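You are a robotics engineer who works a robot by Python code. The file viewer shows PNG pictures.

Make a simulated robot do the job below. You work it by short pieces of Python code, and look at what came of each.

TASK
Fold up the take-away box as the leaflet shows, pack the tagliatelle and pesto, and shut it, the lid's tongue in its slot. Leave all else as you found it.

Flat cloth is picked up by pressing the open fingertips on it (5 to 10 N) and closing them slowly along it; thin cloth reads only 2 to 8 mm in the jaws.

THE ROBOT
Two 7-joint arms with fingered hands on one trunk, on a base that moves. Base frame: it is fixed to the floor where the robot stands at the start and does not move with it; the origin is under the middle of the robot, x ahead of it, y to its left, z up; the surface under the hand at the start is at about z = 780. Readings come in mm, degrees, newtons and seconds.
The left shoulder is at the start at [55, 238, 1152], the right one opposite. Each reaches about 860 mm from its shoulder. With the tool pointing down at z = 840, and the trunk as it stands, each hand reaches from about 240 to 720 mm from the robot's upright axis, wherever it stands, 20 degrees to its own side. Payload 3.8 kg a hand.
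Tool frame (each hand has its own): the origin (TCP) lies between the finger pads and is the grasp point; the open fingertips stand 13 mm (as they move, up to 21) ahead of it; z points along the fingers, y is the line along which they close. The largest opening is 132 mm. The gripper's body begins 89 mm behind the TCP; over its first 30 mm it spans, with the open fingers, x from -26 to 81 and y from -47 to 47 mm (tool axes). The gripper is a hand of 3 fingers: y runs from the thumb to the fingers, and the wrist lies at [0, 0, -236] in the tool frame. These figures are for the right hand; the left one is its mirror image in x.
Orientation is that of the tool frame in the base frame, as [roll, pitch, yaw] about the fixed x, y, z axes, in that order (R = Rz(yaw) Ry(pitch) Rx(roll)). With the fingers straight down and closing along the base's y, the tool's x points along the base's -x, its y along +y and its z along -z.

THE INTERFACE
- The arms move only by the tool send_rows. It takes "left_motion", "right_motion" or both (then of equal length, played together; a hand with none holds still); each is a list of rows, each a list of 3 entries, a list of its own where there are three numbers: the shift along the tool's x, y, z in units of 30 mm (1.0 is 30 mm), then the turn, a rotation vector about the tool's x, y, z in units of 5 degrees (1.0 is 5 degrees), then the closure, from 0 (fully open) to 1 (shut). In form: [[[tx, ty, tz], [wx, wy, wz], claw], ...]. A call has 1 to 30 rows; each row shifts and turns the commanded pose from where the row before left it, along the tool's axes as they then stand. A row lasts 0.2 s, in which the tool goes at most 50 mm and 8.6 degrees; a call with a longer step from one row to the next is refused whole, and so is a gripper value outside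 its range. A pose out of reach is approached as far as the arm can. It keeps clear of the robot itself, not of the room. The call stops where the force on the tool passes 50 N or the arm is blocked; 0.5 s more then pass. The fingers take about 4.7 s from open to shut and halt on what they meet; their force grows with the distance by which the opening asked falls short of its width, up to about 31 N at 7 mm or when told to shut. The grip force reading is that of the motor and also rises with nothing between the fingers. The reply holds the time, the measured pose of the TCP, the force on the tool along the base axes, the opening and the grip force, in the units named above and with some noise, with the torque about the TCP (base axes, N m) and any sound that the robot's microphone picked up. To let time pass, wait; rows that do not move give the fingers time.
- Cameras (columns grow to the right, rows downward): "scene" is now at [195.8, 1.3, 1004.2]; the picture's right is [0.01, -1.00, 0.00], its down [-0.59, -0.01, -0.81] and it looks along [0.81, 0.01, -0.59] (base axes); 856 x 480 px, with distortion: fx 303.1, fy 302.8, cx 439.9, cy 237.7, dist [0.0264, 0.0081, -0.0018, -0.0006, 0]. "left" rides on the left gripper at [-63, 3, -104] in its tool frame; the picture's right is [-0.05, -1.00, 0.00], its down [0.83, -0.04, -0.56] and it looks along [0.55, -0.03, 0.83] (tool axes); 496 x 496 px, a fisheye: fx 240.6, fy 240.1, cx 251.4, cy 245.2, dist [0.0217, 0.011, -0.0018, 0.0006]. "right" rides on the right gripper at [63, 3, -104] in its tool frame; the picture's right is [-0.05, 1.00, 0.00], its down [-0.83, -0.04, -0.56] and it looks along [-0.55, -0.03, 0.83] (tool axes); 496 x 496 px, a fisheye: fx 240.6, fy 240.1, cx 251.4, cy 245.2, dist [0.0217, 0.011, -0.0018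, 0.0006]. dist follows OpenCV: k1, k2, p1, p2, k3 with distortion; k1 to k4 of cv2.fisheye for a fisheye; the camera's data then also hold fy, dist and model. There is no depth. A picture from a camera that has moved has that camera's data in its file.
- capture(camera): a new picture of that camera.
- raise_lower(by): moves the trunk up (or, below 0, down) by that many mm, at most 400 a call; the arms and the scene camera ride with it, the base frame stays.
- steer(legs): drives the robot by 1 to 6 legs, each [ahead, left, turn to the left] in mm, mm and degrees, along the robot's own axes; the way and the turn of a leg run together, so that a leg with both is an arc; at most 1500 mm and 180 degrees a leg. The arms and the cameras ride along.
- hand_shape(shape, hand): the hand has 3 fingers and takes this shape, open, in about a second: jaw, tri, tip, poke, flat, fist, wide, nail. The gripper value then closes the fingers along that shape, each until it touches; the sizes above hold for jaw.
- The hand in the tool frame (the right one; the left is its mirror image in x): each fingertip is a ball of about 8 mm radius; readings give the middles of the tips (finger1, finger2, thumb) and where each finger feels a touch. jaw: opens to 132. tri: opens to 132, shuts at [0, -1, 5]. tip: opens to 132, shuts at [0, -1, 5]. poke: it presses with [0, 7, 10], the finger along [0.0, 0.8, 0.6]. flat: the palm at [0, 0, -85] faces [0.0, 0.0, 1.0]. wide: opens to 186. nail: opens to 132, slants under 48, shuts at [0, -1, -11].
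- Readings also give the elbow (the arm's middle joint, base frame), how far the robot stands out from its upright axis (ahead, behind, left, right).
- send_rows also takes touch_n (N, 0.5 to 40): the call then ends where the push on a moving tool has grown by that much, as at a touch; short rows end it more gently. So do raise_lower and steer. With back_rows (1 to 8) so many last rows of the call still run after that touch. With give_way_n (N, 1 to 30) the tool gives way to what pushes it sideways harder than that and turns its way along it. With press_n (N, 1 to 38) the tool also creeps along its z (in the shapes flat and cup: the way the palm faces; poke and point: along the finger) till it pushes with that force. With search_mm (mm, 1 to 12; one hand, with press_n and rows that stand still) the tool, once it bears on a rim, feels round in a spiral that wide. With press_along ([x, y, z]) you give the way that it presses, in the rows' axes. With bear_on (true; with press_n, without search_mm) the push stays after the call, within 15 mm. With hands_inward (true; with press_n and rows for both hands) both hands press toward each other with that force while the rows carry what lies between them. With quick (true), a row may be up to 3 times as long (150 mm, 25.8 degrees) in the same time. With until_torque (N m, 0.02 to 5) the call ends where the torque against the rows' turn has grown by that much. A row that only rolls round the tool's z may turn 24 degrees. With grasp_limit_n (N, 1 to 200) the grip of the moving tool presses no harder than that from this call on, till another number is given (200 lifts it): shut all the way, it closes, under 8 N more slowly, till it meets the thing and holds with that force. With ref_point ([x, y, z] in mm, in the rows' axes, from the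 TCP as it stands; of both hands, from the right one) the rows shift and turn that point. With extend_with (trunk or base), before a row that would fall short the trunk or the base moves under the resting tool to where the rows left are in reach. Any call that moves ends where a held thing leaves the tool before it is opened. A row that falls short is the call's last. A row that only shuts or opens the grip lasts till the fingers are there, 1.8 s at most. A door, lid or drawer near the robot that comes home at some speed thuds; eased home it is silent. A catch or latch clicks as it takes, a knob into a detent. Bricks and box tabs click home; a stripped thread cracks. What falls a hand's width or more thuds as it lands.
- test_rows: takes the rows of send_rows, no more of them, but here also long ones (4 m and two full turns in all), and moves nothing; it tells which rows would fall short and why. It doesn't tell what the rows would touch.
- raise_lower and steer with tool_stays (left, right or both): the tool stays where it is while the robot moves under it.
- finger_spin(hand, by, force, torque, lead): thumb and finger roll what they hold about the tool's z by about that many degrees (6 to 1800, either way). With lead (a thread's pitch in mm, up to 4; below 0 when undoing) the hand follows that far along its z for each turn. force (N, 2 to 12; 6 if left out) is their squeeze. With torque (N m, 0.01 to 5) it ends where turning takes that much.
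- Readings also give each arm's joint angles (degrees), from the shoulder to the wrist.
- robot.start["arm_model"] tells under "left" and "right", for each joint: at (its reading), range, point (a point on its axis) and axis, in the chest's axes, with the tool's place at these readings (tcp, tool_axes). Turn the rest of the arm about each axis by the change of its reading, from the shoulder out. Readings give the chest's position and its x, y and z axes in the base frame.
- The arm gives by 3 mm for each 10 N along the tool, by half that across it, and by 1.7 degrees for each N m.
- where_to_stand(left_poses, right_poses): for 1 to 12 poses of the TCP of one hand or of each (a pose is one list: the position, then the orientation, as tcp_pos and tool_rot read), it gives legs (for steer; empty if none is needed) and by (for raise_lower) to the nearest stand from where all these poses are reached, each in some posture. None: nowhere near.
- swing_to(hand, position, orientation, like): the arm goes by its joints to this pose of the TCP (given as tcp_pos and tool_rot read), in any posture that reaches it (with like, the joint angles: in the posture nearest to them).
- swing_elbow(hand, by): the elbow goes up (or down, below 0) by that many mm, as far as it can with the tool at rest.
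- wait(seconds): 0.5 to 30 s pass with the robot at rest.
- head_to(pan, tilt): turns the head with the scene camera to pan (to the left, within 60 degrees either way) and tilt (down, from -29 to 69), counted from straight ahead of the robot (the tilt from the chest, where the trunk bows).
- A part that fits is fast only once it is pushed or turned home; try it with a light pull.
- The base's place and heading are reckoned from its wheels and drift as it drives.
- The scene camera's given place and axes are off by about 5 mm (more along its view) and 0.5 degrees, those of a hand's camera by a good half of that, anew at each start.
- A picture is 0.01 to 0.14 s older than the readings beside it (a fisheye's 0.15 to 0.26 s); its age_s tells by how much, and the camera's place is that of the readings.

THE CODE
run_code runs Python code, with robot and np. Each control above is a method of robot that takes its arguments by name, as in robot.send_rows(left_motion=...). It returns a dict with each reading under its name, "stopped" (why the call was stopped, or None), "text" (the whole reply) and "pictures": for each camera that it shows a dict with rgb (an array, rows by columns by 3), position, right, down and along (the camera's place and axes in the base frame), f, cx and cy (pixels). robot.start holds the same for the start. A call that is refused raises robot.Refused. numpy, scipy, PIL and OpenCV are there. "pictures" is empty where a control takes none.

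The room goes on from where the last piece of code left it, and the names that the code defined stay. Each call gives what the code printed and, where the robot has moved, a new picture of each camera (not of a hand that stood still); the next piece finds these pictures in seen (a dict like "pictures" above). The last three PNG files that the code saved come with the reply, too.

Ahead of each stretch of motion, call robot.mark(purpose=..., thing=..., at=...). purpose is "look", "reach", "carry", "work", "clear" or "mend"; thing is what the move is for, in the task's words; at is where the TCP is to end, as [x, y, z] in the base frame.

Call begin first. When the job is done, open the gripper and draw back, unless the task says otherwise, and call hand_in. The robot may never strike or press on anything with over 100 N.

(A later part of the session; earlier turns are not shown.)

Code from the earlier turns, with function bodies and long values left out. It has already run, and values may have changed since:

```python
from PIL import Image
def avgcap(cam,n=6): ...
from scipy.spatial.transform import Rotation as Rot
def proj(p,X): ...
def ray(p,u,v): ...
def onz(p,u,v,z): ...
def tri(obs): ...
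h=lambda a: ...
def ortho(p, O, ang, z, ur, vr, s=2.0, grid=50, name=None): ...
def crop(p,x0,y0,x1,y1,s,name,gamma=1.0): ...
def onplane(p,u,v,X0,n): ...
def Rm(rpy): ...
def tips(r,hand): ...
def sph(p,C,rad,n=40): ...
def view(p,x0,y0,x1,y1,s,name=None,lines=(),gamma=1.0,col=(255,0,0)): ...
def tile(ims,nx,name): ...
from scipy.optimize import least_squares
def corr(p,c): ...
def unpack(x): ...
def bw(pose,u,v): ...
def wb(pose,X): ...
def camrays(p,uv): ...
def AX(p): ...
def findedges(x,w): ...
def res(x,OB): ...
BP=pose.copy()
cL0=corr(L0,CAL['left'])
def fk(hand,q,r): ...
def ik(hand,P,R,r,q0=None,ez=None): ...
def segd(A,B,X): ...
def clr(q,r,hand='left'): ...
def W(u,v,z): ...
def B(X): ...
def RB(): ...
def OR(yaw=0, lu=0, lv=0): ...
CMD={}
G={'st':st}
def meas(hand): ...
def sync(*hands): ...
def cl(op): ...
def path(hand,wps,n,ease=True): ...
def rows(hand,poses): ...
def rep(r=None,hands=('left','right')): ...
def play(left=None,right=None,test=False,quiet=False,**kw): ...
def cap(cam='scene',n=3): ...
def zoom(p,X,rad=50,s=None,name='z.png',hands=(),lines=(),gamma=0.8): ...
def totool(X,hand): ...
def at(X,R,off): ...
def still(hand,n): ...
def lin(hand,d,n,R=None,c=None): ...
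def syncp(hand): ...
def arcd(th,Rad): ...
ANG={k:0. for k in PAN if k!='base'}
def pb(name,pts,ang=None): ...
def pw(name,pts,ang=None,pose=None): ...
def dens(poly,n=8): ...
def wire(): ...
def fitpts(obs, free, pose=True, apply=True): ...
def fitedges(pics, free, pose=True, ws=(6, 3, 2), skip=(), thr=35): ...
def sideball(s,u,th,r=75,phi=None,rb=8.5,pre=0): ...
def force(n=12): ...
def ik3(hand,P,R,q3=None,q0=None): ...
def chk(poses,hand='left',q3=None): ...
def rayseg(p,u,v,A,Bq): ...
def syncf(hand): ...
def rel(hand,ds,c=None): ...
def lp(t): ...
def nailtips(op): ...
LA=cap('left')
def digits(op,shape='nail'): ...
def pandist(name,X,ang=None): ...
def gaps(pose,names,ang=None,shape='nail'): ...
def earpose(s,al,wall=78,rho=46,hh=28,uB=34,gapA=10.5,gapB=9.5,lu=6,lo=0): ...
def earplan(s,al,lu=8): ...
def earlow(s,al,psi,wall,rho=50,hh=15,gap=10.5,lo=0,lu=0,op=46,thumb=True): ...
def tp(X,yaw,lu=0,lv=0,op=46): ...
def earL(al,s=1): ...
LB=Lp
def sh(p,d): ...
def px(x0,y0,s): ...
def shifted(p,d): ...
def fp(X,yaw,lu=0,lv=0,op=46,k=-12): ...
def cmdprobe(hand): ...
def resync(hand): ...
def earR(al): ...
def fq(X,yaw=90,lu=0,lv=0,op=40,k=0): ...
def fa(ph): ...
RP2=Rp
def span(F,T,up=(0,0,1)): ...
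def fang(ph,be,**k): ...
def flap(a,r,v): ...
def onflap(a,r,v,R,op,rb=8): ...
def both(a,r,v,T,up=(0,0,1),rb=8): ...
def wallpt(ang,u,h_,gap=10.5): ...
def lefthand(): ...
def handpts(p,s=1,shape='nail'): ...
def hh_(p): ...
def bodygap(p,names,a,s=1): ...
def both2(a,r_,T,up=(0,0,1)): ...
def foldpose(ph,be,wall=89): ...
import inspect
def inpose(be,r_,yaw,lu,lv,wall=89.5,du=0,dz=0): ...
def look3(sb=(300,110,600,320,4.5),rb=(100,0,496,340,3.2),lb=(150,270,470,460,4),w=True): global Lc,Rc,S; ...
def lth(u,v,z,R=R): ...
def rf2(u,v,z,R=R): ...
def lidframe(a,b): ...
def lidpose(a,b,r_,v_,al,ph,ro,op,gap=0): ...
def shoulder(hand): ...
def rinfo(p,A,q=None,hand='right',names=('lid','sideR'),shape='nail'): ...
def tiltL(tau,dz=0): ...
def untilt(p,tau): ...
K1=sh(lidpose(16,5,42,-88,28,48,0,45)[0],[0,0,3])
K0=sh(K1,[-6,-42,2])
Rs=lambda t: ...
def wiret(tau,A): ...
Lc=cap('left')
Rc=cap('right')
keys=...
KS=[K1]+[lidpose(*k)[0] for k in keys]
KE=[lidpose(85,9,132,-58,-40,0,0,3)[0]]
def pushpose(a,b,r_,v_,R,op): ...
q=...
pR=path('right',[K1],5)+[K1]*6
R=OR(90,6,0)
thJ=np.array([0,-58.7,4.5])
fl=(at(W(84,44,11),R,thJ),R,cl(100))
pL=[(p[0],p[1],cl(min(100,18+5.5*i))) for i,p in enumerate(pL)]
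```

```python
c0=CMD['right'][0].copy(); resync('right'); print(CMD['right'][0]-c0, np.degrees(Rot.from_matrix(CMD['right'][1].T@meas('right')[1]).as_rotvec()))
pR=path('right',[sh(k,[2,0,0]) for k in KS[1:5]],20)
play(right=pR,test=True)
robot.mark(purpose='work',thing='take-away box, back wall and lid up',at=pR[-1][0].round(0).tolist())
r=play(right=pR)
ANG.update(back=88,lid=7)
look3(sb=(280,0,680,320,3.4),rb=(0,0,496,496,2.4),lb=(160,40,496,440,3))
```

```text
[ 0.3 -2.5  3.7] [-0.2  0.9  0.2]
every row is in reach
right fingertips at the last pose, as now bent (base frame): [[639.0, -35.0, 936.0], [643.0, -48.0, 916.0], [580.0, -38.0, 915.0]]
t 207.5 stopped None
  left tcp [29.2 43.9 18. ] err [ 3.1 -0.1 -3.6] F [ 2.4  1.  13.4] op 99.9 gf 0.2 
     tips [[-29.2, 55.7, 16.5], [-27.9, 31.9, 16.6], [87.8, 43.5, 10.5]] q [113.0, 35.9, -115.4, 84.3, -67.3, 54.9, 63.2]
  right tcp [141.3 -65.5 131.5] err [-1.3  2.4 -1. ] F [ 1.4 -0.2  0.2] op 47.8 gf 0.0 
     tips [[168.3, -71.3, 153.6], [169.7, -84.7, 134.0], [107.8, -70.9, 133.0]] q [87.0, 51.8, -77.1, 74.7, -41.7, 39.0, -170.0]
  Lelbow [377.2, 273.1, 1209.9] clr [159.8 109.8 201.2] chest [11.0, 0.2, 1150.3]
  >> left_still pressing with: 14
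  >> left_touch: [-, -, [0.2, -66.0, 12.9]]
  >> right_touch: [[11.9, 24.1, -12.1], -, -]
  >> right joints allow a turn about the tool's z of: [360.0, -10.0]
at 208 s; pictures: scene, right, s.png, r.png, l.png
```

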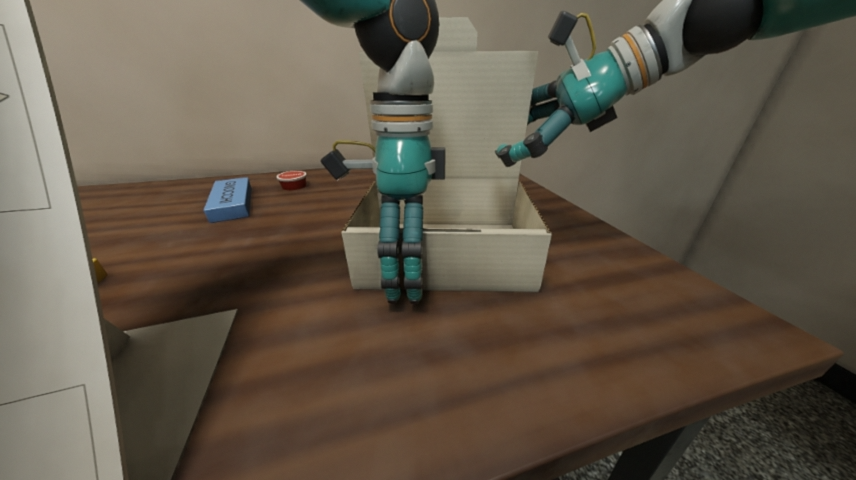

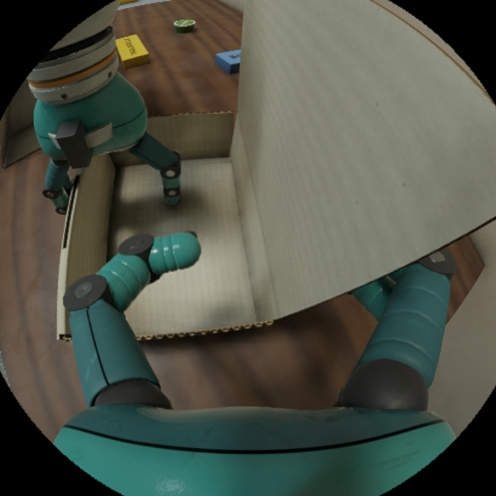

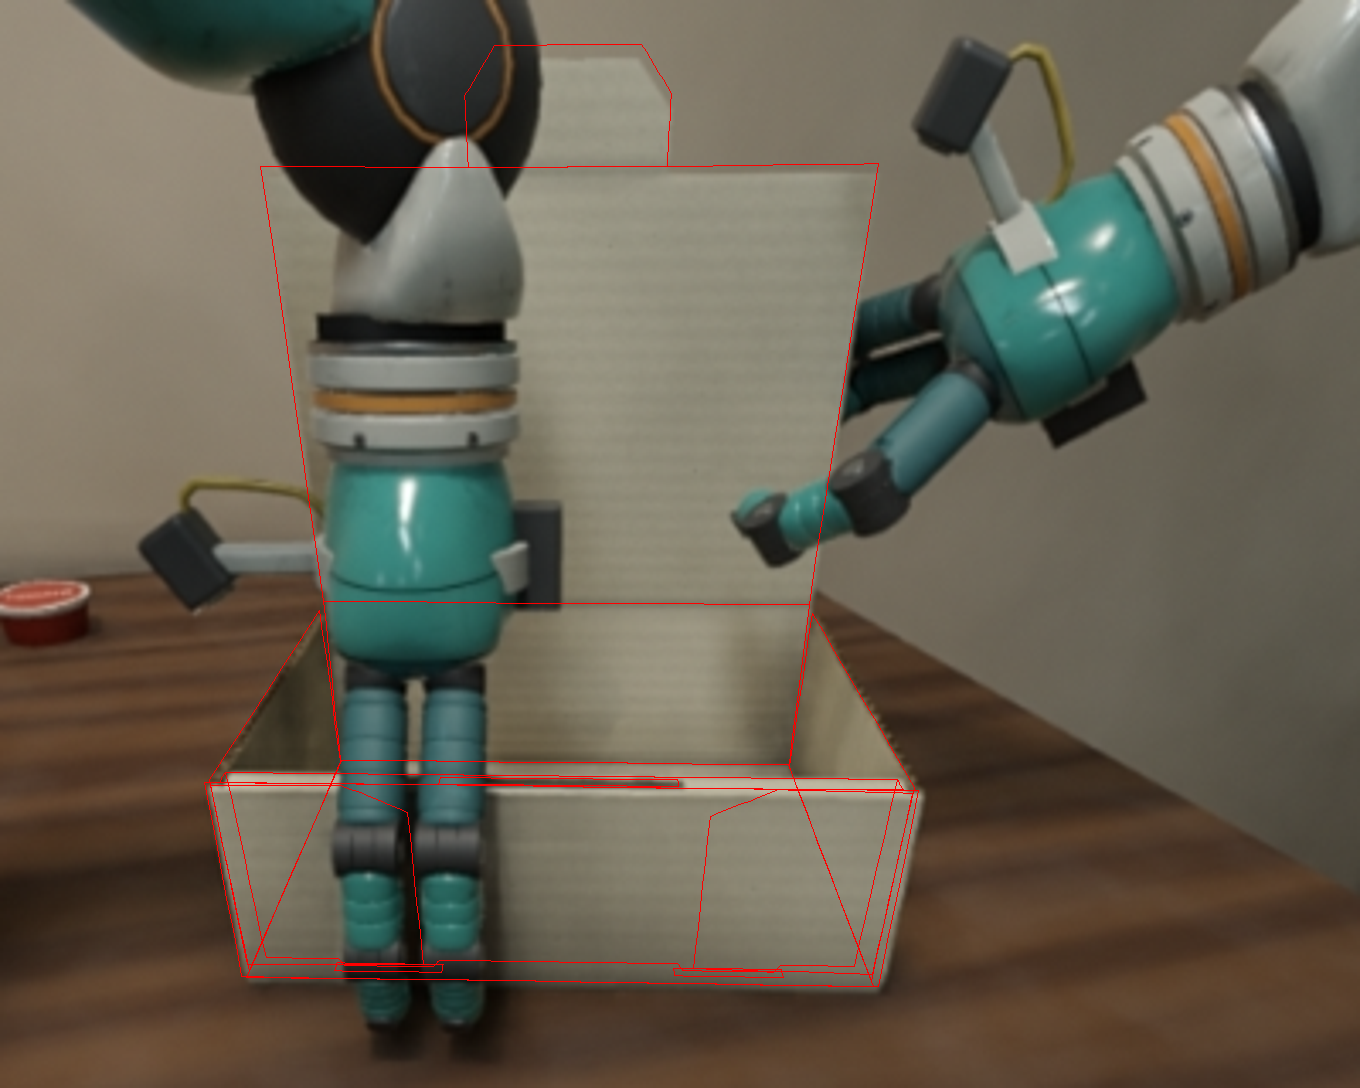

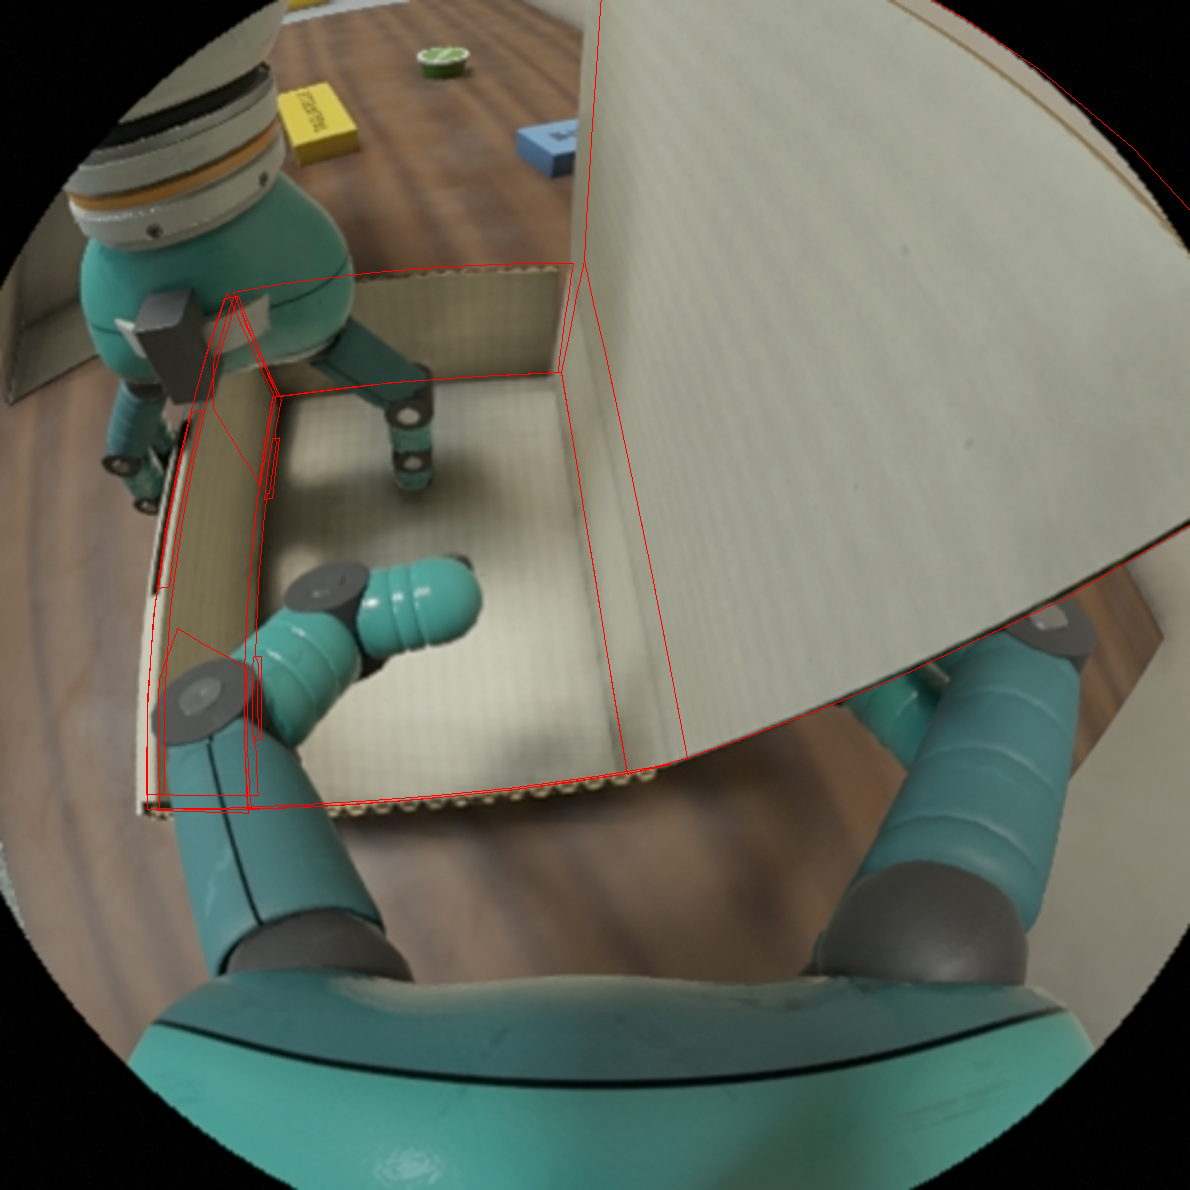

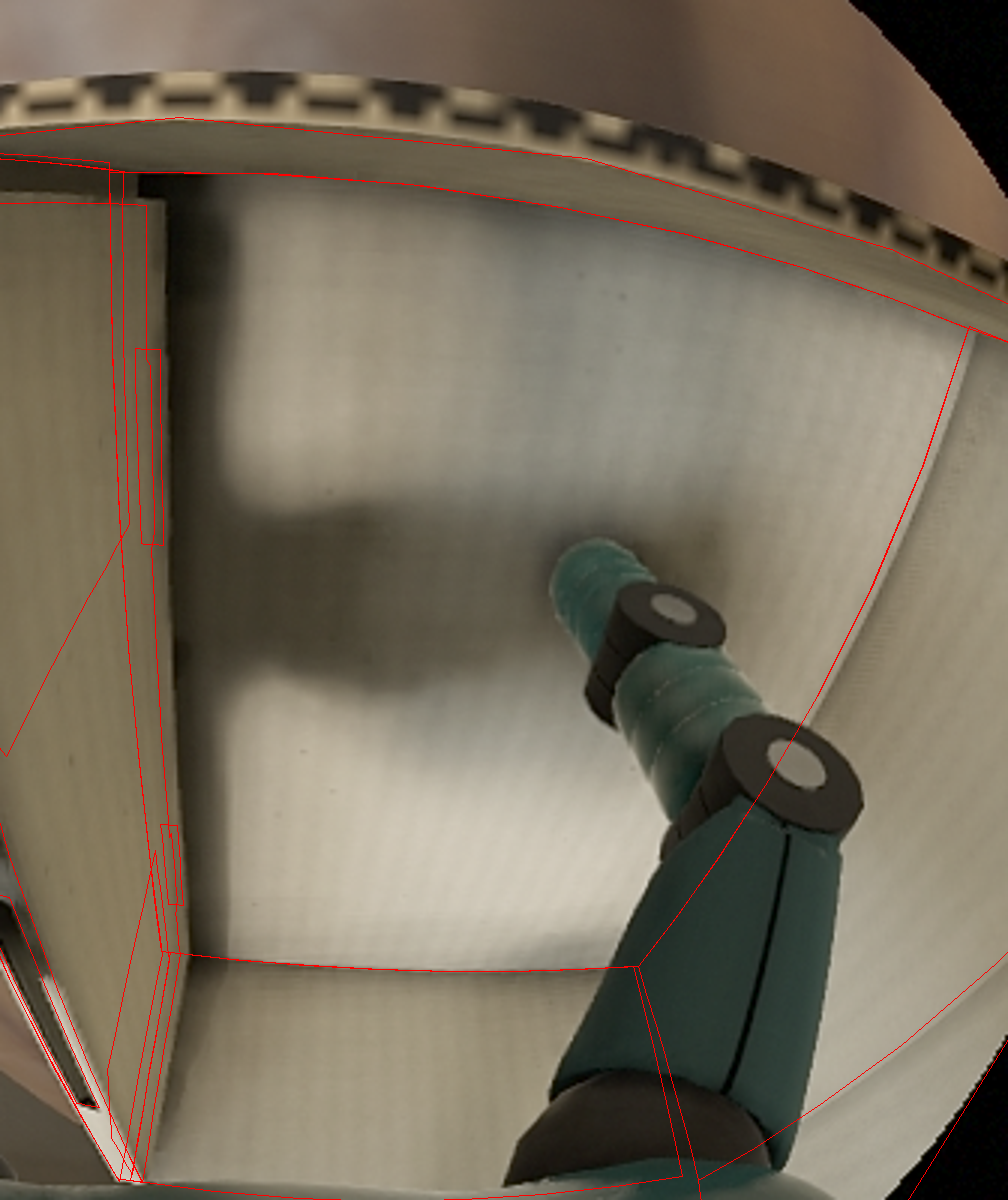

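```python
RF=Rc
Kp=lidpose(83,8,132,-58,-40,0,0,45)[0]
pR=path('right',[Kp],8)
for o in (39.4,33.8,28.2,22.6,17,11.4,5.8,2.2):
    pR.append(lidpose(83,8,132,-58,-40,0,0,o)[0])
pR[-1]=(pR[-1][0],pR[-1][1],1.0); pR+=[sh(pR[-1],[0,0,-0.5]),sh(pR[-1],[0,0,-1])]
play(right=pR,test=True)
robot.mark(purpose='reach',thing='take-away box, hold the lid open',at=pR[-1][0].round(0).tolist())
r=play(right=pR,grasp_limit_n=24)
ANG.update(back=83,lid=8)
look3(sb=(280,0,680,320,3.4),rb=(0,0,496,496,2.4),lb=None)
view(RF,100,5,220,85,10,'f.png')
```

```text
every row is in reach
right fingertips at the last pose, as now bent (base frame): [[672.0, -11.0, 1000.0], [673.0, -26.0, 981.0], [609.0, -22.0, 990.0]]
t 211.6 stopped None
  left tcp [29.1 43.9 17.9] err [ 3.  -0.1 -3.7] F [ 1.6  1.4 13.3] op 100.2 gf 0.2 
     tips [[-29.3, 55.6, 16.5], [-28.0, 31.8, 16.5], [88.4, 44.3, 9.9]] q [113.0, 35.9, -115.4, 84.2, -67.3, 55.0, 63.2]
  right tcp [169.2 -50.5 201.6] err [-2.6 -0.8  0.6] F [-0.  -2.2  3.6] op 7.7 gf 24.0 
     tips [[176.4, -53.9, 219.5], [176.6, -69.0, 202.1], [159.9, -63.2, 212.6]] q [98.4, 39.7, -74.3, 48.6, -42.2, 66.5, -165.1]
  Lelbow [377.2, 273.1, 1209.9] clr [159.8 110.  201.5] chest [10.8, -0.1, 1150.2]
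  >> left_still pressing with: 14
  >> left_touch: [-, -, [-0.2, -65.5, 12.7]]
  >> right_touch: [[12.1, 2.3, -11.7], [-10.5, 1.9, -12.8], [-2.3, -0.4, -10.9]]
  >> right joints allow a turn about the tool's z of: [360.0, -10.0]
at 212 s; pictures: scene, right, s.png, r.png, f.png
```

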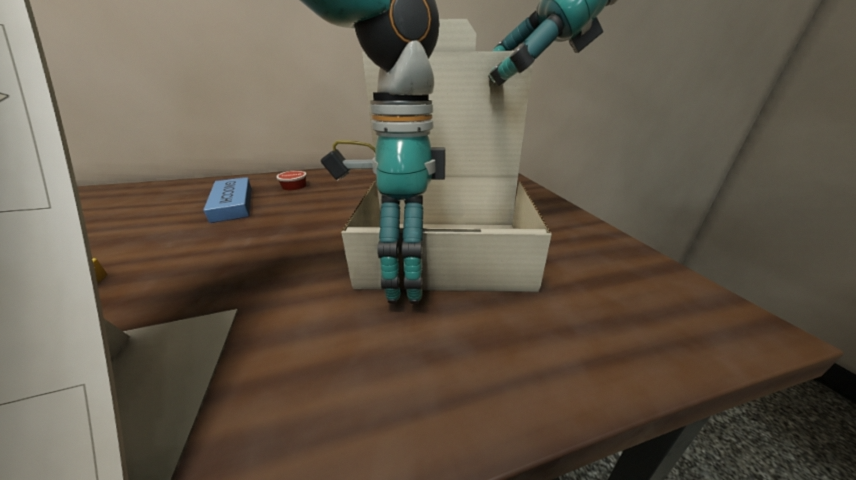

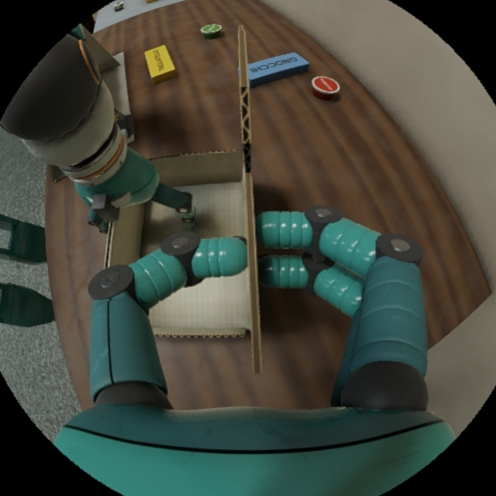

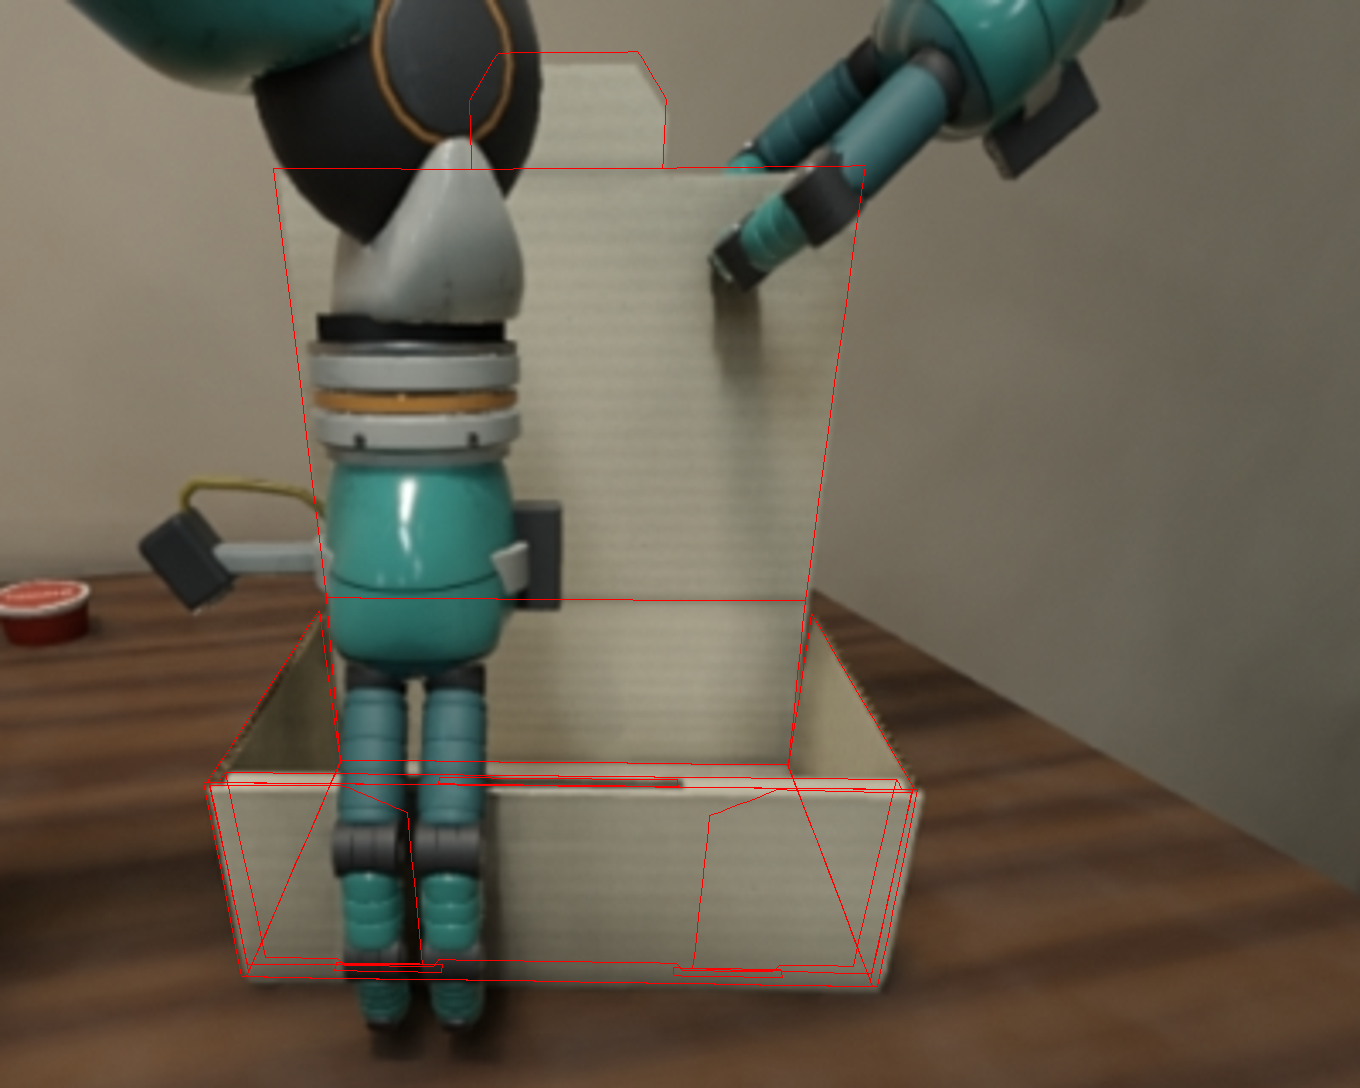

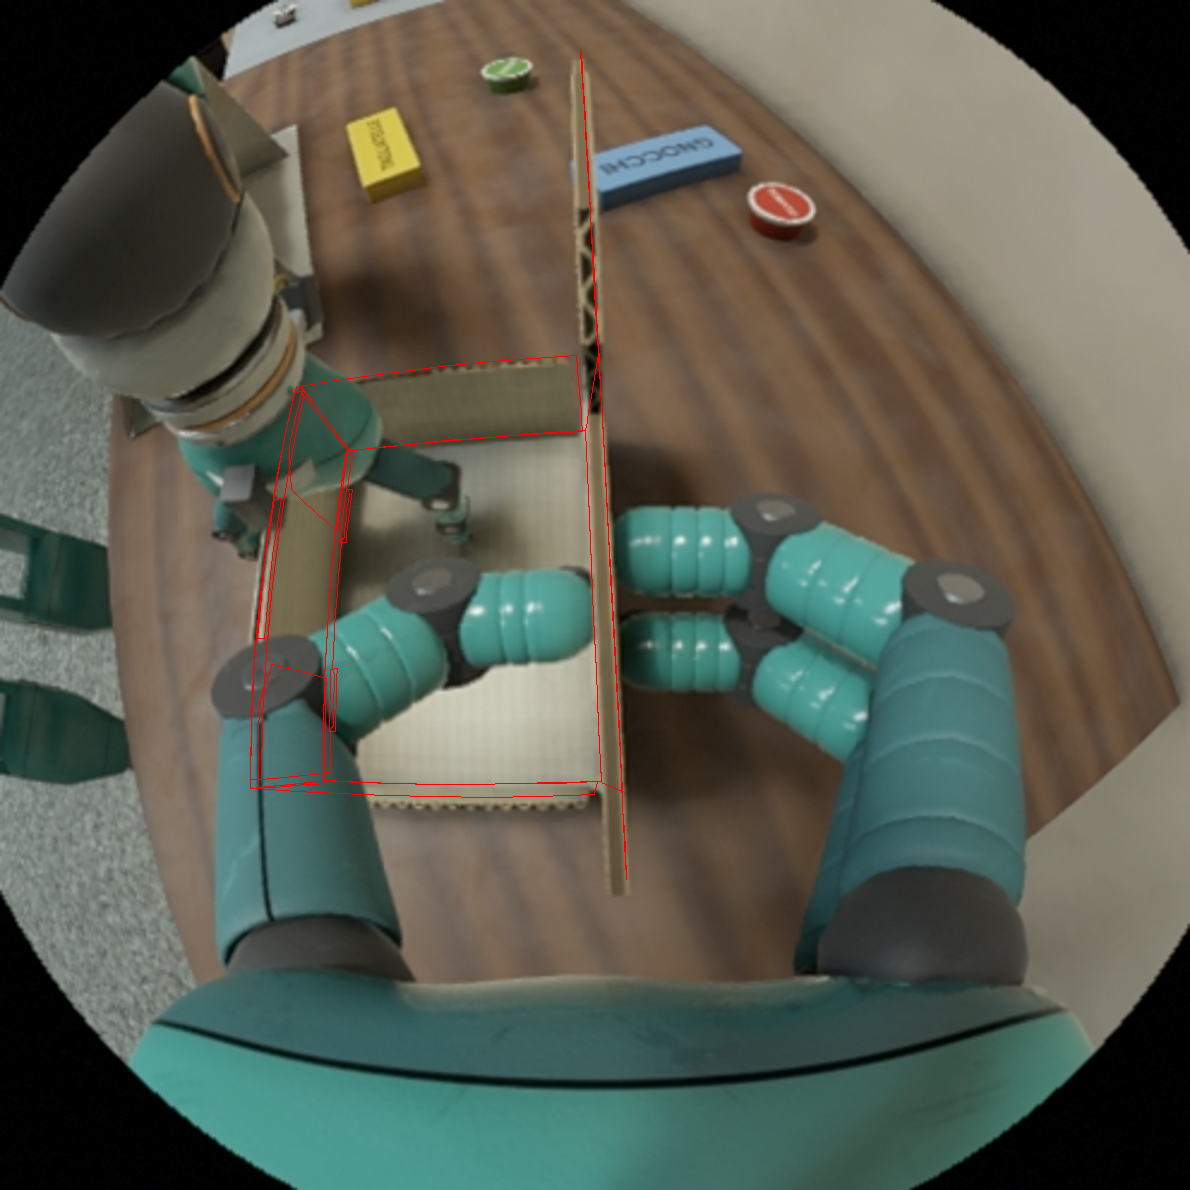

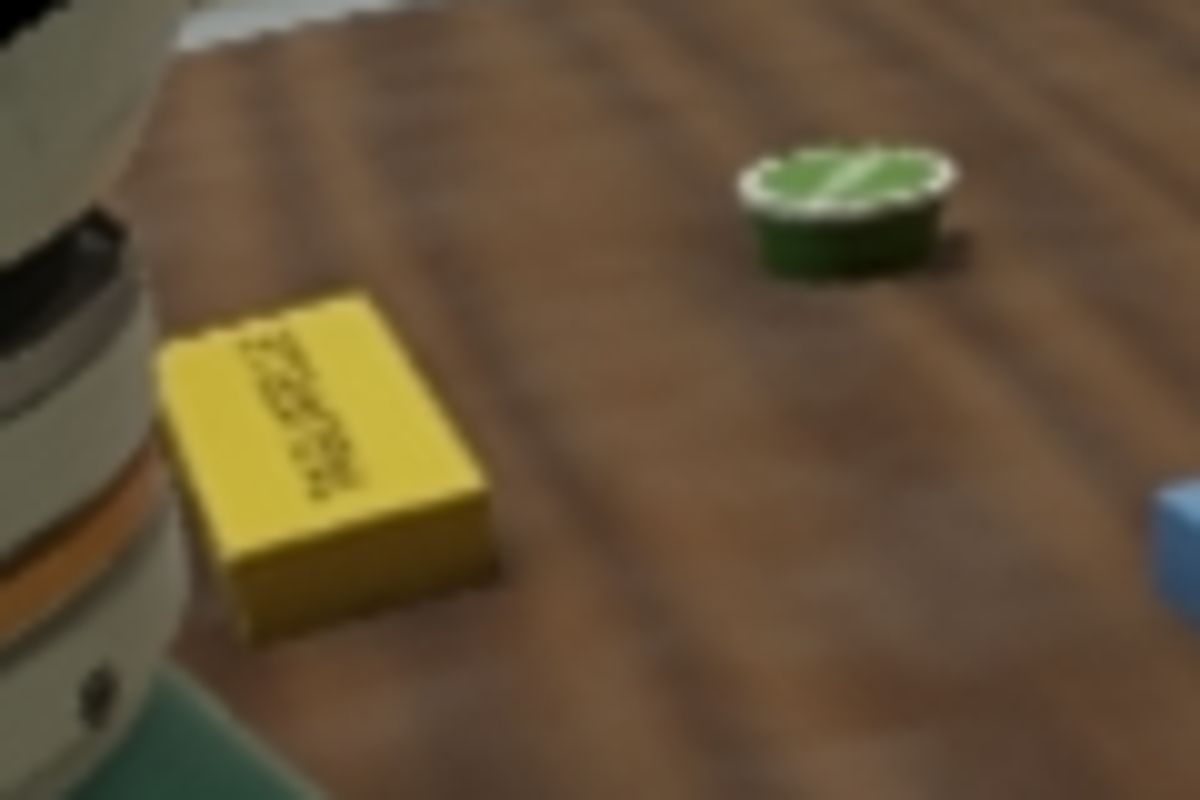

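```python
RG=Rc
view(RG,130,10,240,90,11,'f.png')
TZ=780.5
def cub(x): 
    c,s=np.cos(np.radians(x[2])),np.sin(np.radians(x[2])); e1=np.array([c,s,0]); e2=np.array([-s,c,0])
    return lambda i,j,k: np.array([x[0],x[1],TZ])+e1*i*x[3]/2+e2*j*x[4]/2+np.array([0,0,k*x[5]])
def fitcub(obs,x0):
    s=least_squares(lambda x:np.r_[np.concatenate([proj(p,cub(x)(*c))-np.array(q) for p,c,q in obs]),0.01*(x-x0)],x0); print(s.x.round(1),s.fun[:-6].round(1)); return s.x
def cubw(x):
    f=cub(x); return [np.array([f(*c,k) for c in [(-1,-1),(1,-1),(1,1),(-1,1),(-1,-1)]]) for k in (0,1)]
pf=px(100,5,10); pg=px(0,0,2.4)
obsT=[(RF,(1,1,1),pf(160,352)),(RF,(1,-1,1),pf(362,290)),(RF,(-1,-1,1),pf(490,485)),(RF,(-1,1,1),pf(228,560)),(RF,(-1,1,0),pf(250,645)),(RF,(-1,-1,0),pf(498,570)),
      (RG,(1,1,1),pg(346,123)),(RG,(1,-1,1),pg(396,107)),(RG,(-1,-1,1),pg(421,166)),(RG,(-1,1,1),pg(364,186)),(RG,(-1,1,0),pg(371,203)),(RG,(-1,-1,0),pg(425,183))]
TG=fitcub(obsT,np.array([415,487,112,130,60,30.]))
PT=tri([(RF,pf(848,181)),(RG,pg(507,68))]) if False else None
for h in (26,30,34): print(h,onz(RF,*pf(848,181),TZ+h) if False else '',end='')
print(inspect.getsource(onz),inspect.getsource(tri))
for nm in ('cL0','LA','LB','RP1','RP2'):
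    p=globals()[nm]; print(nm,np.array(p['position']).round(0),proj(p,np.array([TG[0],TG[1],800])).round(0),proj(p,np.array([519,620,810.])).round(0))
```

```text
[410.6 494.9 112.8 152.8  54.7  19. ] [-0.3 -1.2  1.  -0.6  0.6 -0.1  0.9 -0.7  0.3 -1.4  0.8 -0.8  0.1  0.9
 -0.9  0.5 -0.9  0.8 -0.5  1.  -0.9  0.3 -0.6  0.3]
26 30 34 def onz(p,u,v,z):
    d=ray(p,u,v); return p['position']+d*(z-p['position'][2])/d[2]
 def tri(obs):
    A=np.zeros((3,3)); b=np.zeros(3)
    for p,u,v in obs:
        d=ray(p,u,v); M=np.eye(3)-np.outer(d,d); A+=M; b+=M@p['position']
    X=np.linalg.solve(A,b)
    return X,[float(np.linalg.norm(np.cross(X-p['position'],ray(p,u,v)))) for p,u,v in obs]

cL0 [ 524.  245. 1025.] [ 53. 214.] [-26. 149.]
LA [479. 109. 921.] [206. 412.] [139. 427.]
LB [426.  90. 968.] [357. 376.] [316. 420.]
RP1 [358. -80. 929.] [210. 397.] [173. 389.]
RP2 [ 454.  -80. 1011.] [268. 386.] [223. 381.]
at 212 s; pictures: f.png
```

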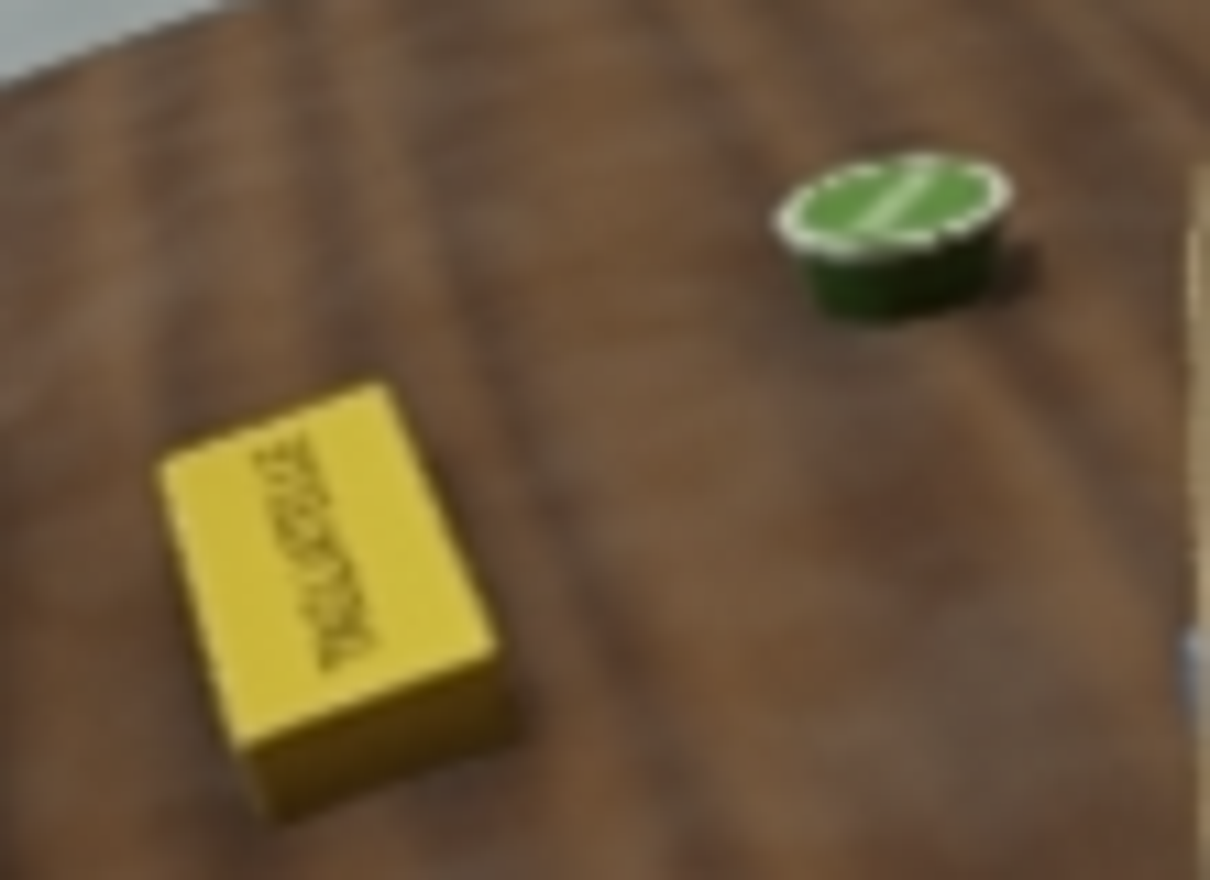

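```python
pg2=px(130,10,11)
for h in (22,26,30): print(h,onz(RF,*pf(848,181),TZ+h).round(0),onz(RG,*pg2(894,206),TZ+h).round(0),np.linalg.norm(onz(RG,*pg2(776,222),TZ+h)-onz(RG,*pg2(1012,186),TZ+h)).round(1))
def tubw(x,r1=28,r0=22,h=26):
    a=np.linspace(0,2*np.pi,25); return [np.c_[x[0]+r_*np.cos(a),x[1]+r_*np.sin(a),np.full(25,TZ+z)] for r_,z in ((r1,h),(r0,0))]
PT=onz(RG,*pg2(894,206),TZ+26)[:2]
ims=[]
for p in (cL0,LB,RP2,RG,RF,LA):
    c=proj(p,np.array([440,530,795.])); x0=int(np.clip(c[0]-55,0,386)); y0=int(np.clip(c[1]-45,0,406))
    ims.append(view(p,x0,y0,x0+110,y0+90,5,None,cubw(TG)+tubw(PT)))
im=Image.new('RGB',(1650,900))
for i,a in enumerate(ims): im.paste(a,((i%3)*550,(i//3)*450))
im.save('f.png')
```

```text
22 [521. 630. 802.] [525. 641. 802.] 58.7
26 [522. 617. 806.] [527. 632. 806.] 57.9
30 [523. 604. 810.] [528. 622. 810.] 57.1
at 212 s; pictures: f.png
```

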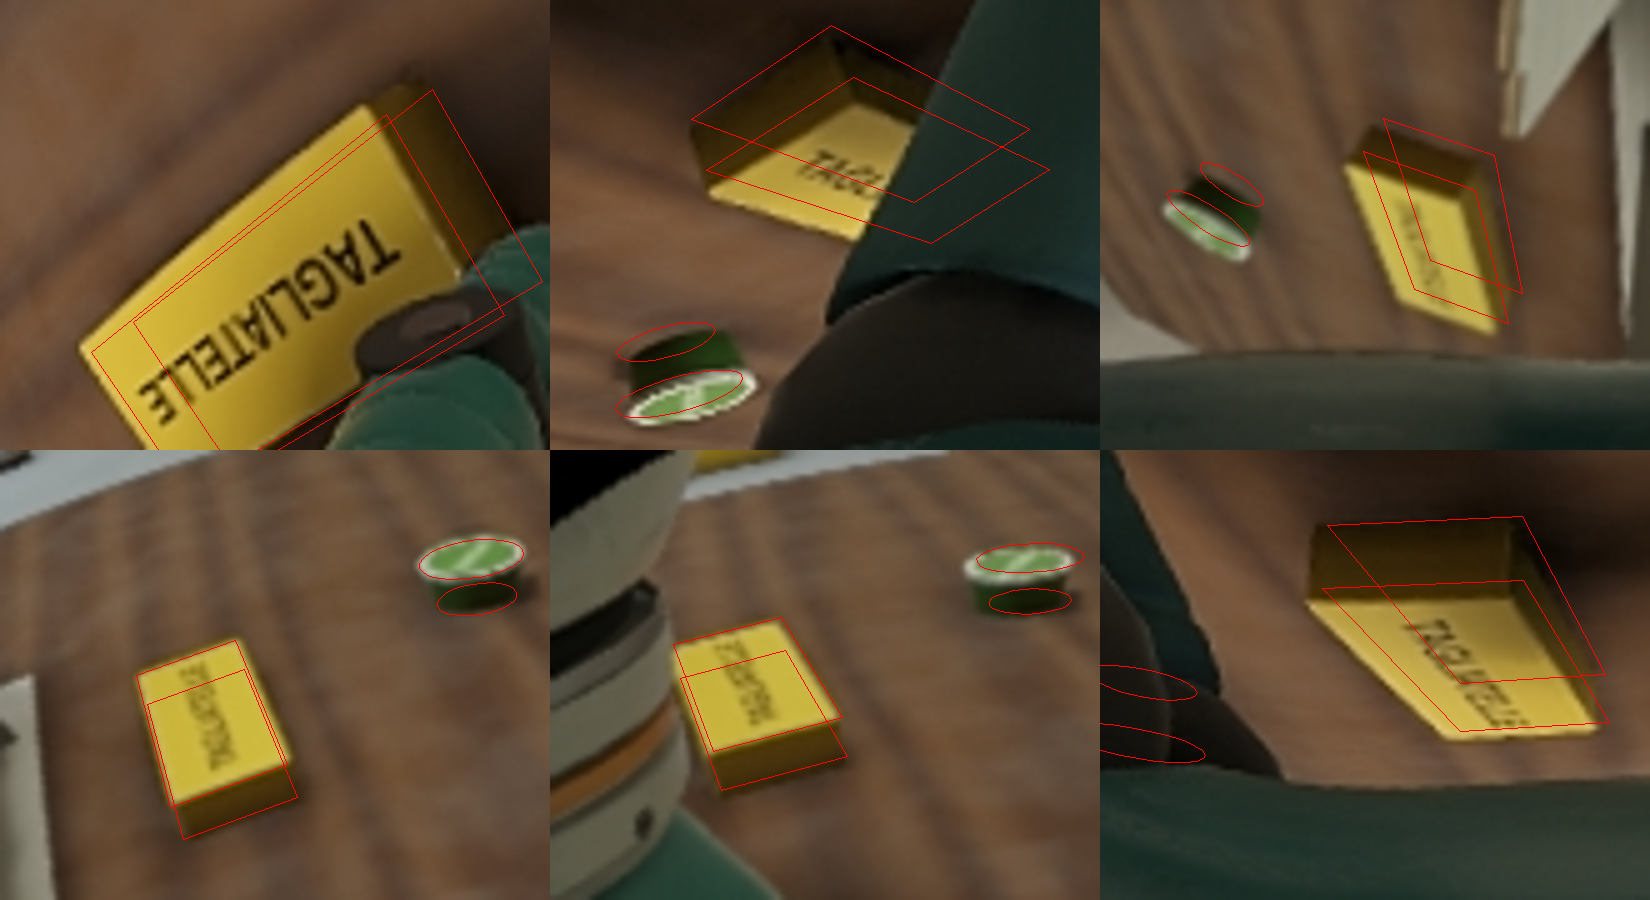

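```python
TG[:]=[415,496,113,150,55,24]; PT=np.array([523,622.])
def Ry(a): return Rot.from_euler('y',a,degrees=True).as_matrix()
def ORb(ydir,lean=0): return OR(ydir-90-BP[2])@Ry(lean)
Rg=ORb(203,10); print((-Rg[:,2]).round(2),Rg[:,1].round(2))
gT=(np.array([TG[0],TG[1],TZ+19]),Rg,cl(80))
Rp=ORb(130,-7); print((-Rp[:,2]).round(2))
gP=(np.array([PT[0],PT[1],TZ+19]),Rp,cl(80))
for q3 in (-90,-105,-120,-135):
    print(q3); chk([(gT[0]+[0,0,80],Rg,0),gT,(gP[0]+[0,0,70],Rp,0),gP],q3=q3)
# real finger joints in jaw shape, from the picture at opening 59
def toolpt(px_,x):
    P,R=meas('left'); d=R.T@ray(Lc,*px_); o=R.T@(np.array(Lc['position'])-P); return (o+d*(x-o[0])/d[0]).round(1)
print('thumb PIP',toolpt((414,291),-11),'DIP',toolpt((354,241),-10),'finger PIP',toolpt((71,253),-22.5),'DIP',toolpt((124,208),-21.5))
```

```text
[-0.1  0.2  1. ] [-0.9 -0.4  0. ]
[-0.1 -0.1  1. ]
-90
[-27.5 470.6  96.4] [ 84.  104.2 -90.   96.7 -66.4  60.6  26.9] 0.0 [ 124.1  544.9 1229.5] [218.5 119.  134.7]
[-27.5 470.6  16.4] [ 73.9  97.4 -90.   92.8 -67.5  50.3  25.3] 0.0 [ 150.   544.1 1197.6] [179.1  70.  135.1]
[ 87.2 590.6  86.4] [ 85.2  82.9 -90.   53.9 -71.9  67.  -62.2] 0.0 [ 226.9  510.4 1179.6] [139.8 122.8 260.7]
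[ 87.2 590.6  16.4] [ 77.9  77.  -90.   48.4 -69.5  60.2 -64.4] 0.0 [ 241.1  501.7 1141.7] [100.6  82.7 255.6]
-105
[-27.5 470.6  96.4] [  97.5  104.  -105.    96.6  -65.4   59.1   26.1] 0.0 [ 127.1  542.4 1236.6] [223.7 121.4 134.7]
[-27.5 470.6  16.4] [  86.1   97.  -105.    92.7  -64.4   47.5   23.7] 0.0 [ 158.   539.5 1209.3] [186.5  75.1 135.1]
[ 87.2 590.6  86.4] [  93.3   82.4 -105.    53.8  -63.9   63.1  -63.9] 0.0 [ 233.8  504.2 1194.9] [153.9 134.9 260.7]
[ 87.2 590.6  16.4] [  84.9   76.5 -105.    48.3  -59.7   56.3  -66.6] 0.0 [ 250.1  495.4 1155.9] [113.3  95.  255.6]
-120
[-27.5 470.6  96.4] [ 110.8  103.3 -120.    96.2  -64.1   57.4   25.1] 0.0 [ 130.8  539.4 1244.5] [229.4 123.9 134.7]
[-27.5 470.6  16.4] [  98.    95.8 -120.    92.4  -60.5   44.5   21.4] 0.0 [ 167.4  533.6 1221.5] [194.6  80.4 135.1]
[ 87.2 590.6  86.4] [ 100.9   80.8 -120.    53.6  -54.9   59.4  -66.5] 0.0 [ 242.5  495.8 1209.3] [167.1 146.1 260.7]
[ 87.2 590.6  16.4] [  91.5   74.9 -120.    48.1  -48.7   52.7  -69.8] 0.0 [ 260.7  486.7 1168.5] [125.1 106.1 255.6]
-135
[-27.5 470.6  96.4] [ 123.5  101.8 -135.    95.7  -61.9   55.3   23.7] 0.0 [ 135.8  535.1 1254.4] [236.7 126.9 134.7]
[-27.5 470.6  16.4] [ 109.2   93.3 -135.    91.9  -54.7   41.    18.1] 0.0 [ 179.6  525.4 1235.4] [204.4  86.2 135.1]
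[ 87.2 590.6  86.4] [ 107.6   78.1 -135.    53.2  -44.2   55.7  -70.2] 0.0 [ 253.4  484.6 1222.6] [178.6 156.5 260.7]
[ 87.2 590.6  16.4] [  97.2   72.1 -135.    47.8  -35.8   49.4  -74.4] 0.0 [ 272.9  475.3 1179.1] [135.1 115.8 255.6]
thumb PIP [-11.  -57.2 -50.5] DIP [-10.  -45.5 -18.4] finger PIP [-22.5  52.5 -51.3] DIP [-21.5  49.4 -18.6]
at 212 s; pictures: none, as the robot has not moved
```

```python
resync('left')
hv=(gT[0]+[0,0,62],Rg,cl(82))
wL=[(W(29,46,60),OR(90,4),cl(100)),(W(30,75,112),OR(92,2),cl(100)),(W(22,220,140),ORb(192,4),cl(90)),(W(-15,410,120),ORb(201,9),cl(82)),hv]
pL=path('left',wL,19); chk(pL[3::3]); print([gaps(p,['sideL','front'],shape='jaw') for p in pL[2:8]]); play(left=pL,test=True)
robot.mark(purpose='reach',thing='tagliatelle',at=gT[0].round(0).tolist())
r=play(left=pL)
S=cap('scene');Lc=cap('left');Rc=cap('right')
view(Lc,0,0,496,496,2.4,'l.png',cubw(TG)+tubw(PT)); view(Rc,0,0,496,496,2.4,'r.png',wire()); view(S,280,0,680,320,3.4,'s.png',wire())
```

```text
[ 29.7  64.4 102.2] [ 122.6   44.1 -115.4   92.1  -63.6   59.1   63.7] 0.0 [ 354.1  305.8 1269.4] [211.7 157.5 179.1]
[ 27.9 143.4 132.8] [ 124.    59.8 -115.4  101.3  -67.3   59.9   63. ] 0.0 [ 316.6  384.1 1285.8] [224.6 153.2 119.5]
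[ 19.6 241.  139.7] [ 121.8   77.  -115.4  106.5  -70.7   60.9   57. ] 0.0 [ 257.8  461.2 1277.6] [225.6 155.6 104.7]
[  1.8 334.4 132.8] [ 117.8   91.4 -115.4  106.8  -71.2   61.4   47.2] 0.0 [ 193.7  511.  1261.8] [225.9 152.8 118.6]
[-17.2 420.9 116.4] [ 112.2  101.1 -115.4  101.9  -68.3   60.3   34.6] 0.0 [ 143.7  534.7 1248.7] [228.4 137.2 128.6]
[-27.5 470.6  78.4] [ 103.8  102.1 -115.4   95.8  -64.1   55.    24.8] 0.0 [ 136.7  539.6 1237.9] [221.  112.2 134.6]
[{'sideL': ['71@0', '50@0', '50@2'], 'front': ['21@0', '21@0', '77@0']}, {'sideL': ['62@0', '45@0', '38@0'], 'front': ['28@0', '29@0', '80@0']}, {'sideL': ['54@0', '44@0', '32@0'], 'front': ['38@0', '38@0', '85@0']}, {'sideL': ['49@0', '49@0', '36@0'], 'front': ['45@0', '46@0', '87@0']}, {'sideL': ['56@0', '66@0', '56@0'], 'front': ['53@0', '64@0', '96@0']}, {'sideL': ['74@0', '91@0', '85@0'], 'front': ['73@0', '89@0', '114@0']}]
every row is in reach
left fingertips at the last pose, as now bent (base frame): [[359.0, 484.0, 854.0], [369.0, 462.0, 858.0], [472.0, 519.0, 858.0]]
t 215.9 stopped None
  left tcp [-26.5 471.3  78.7] err [1.  0.6 0.3] F [0.  0.1 0.5] op 81.7 gf 0.0 
     tips [[-75.8, 464.1, 70.9], [-67.1, 442.8, 74.2], [19.8, 487.3, 74.3]] q [110.8, 101.1, -124.0, 95.3, -62.9, 53.6, 23.9]
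  right tcp [170.9 -48.4 203.3] err [-1.   1.3  2.3] F [ 1.3 -0.6  4.9] op 2.6 gf 24.2 
     tips [[178.3, -50.0, 220.0], [179.3, -65.9, 201.9], [161.8, -60.1, 212.4]] q [98.2, 39.5, -74.3, 48.1, -42.1, 66.7, -165.3]
  Lelbow [142.7, 539.4, 1242.6] clr [224.9 114.2 135.2] chest [10.3, -0.1, 1150.5]
  >> right_touch: [[12.2, 2.0, -9.8], [-10.6, 2.3, -10.1], [-0.5, -1.2, -10.1]]
  >> left joints allow a turn about the tool's z of: [190.0, -150.0]
at 216 s; pictures: scene, right, left, l.png, r.png, s.png
```

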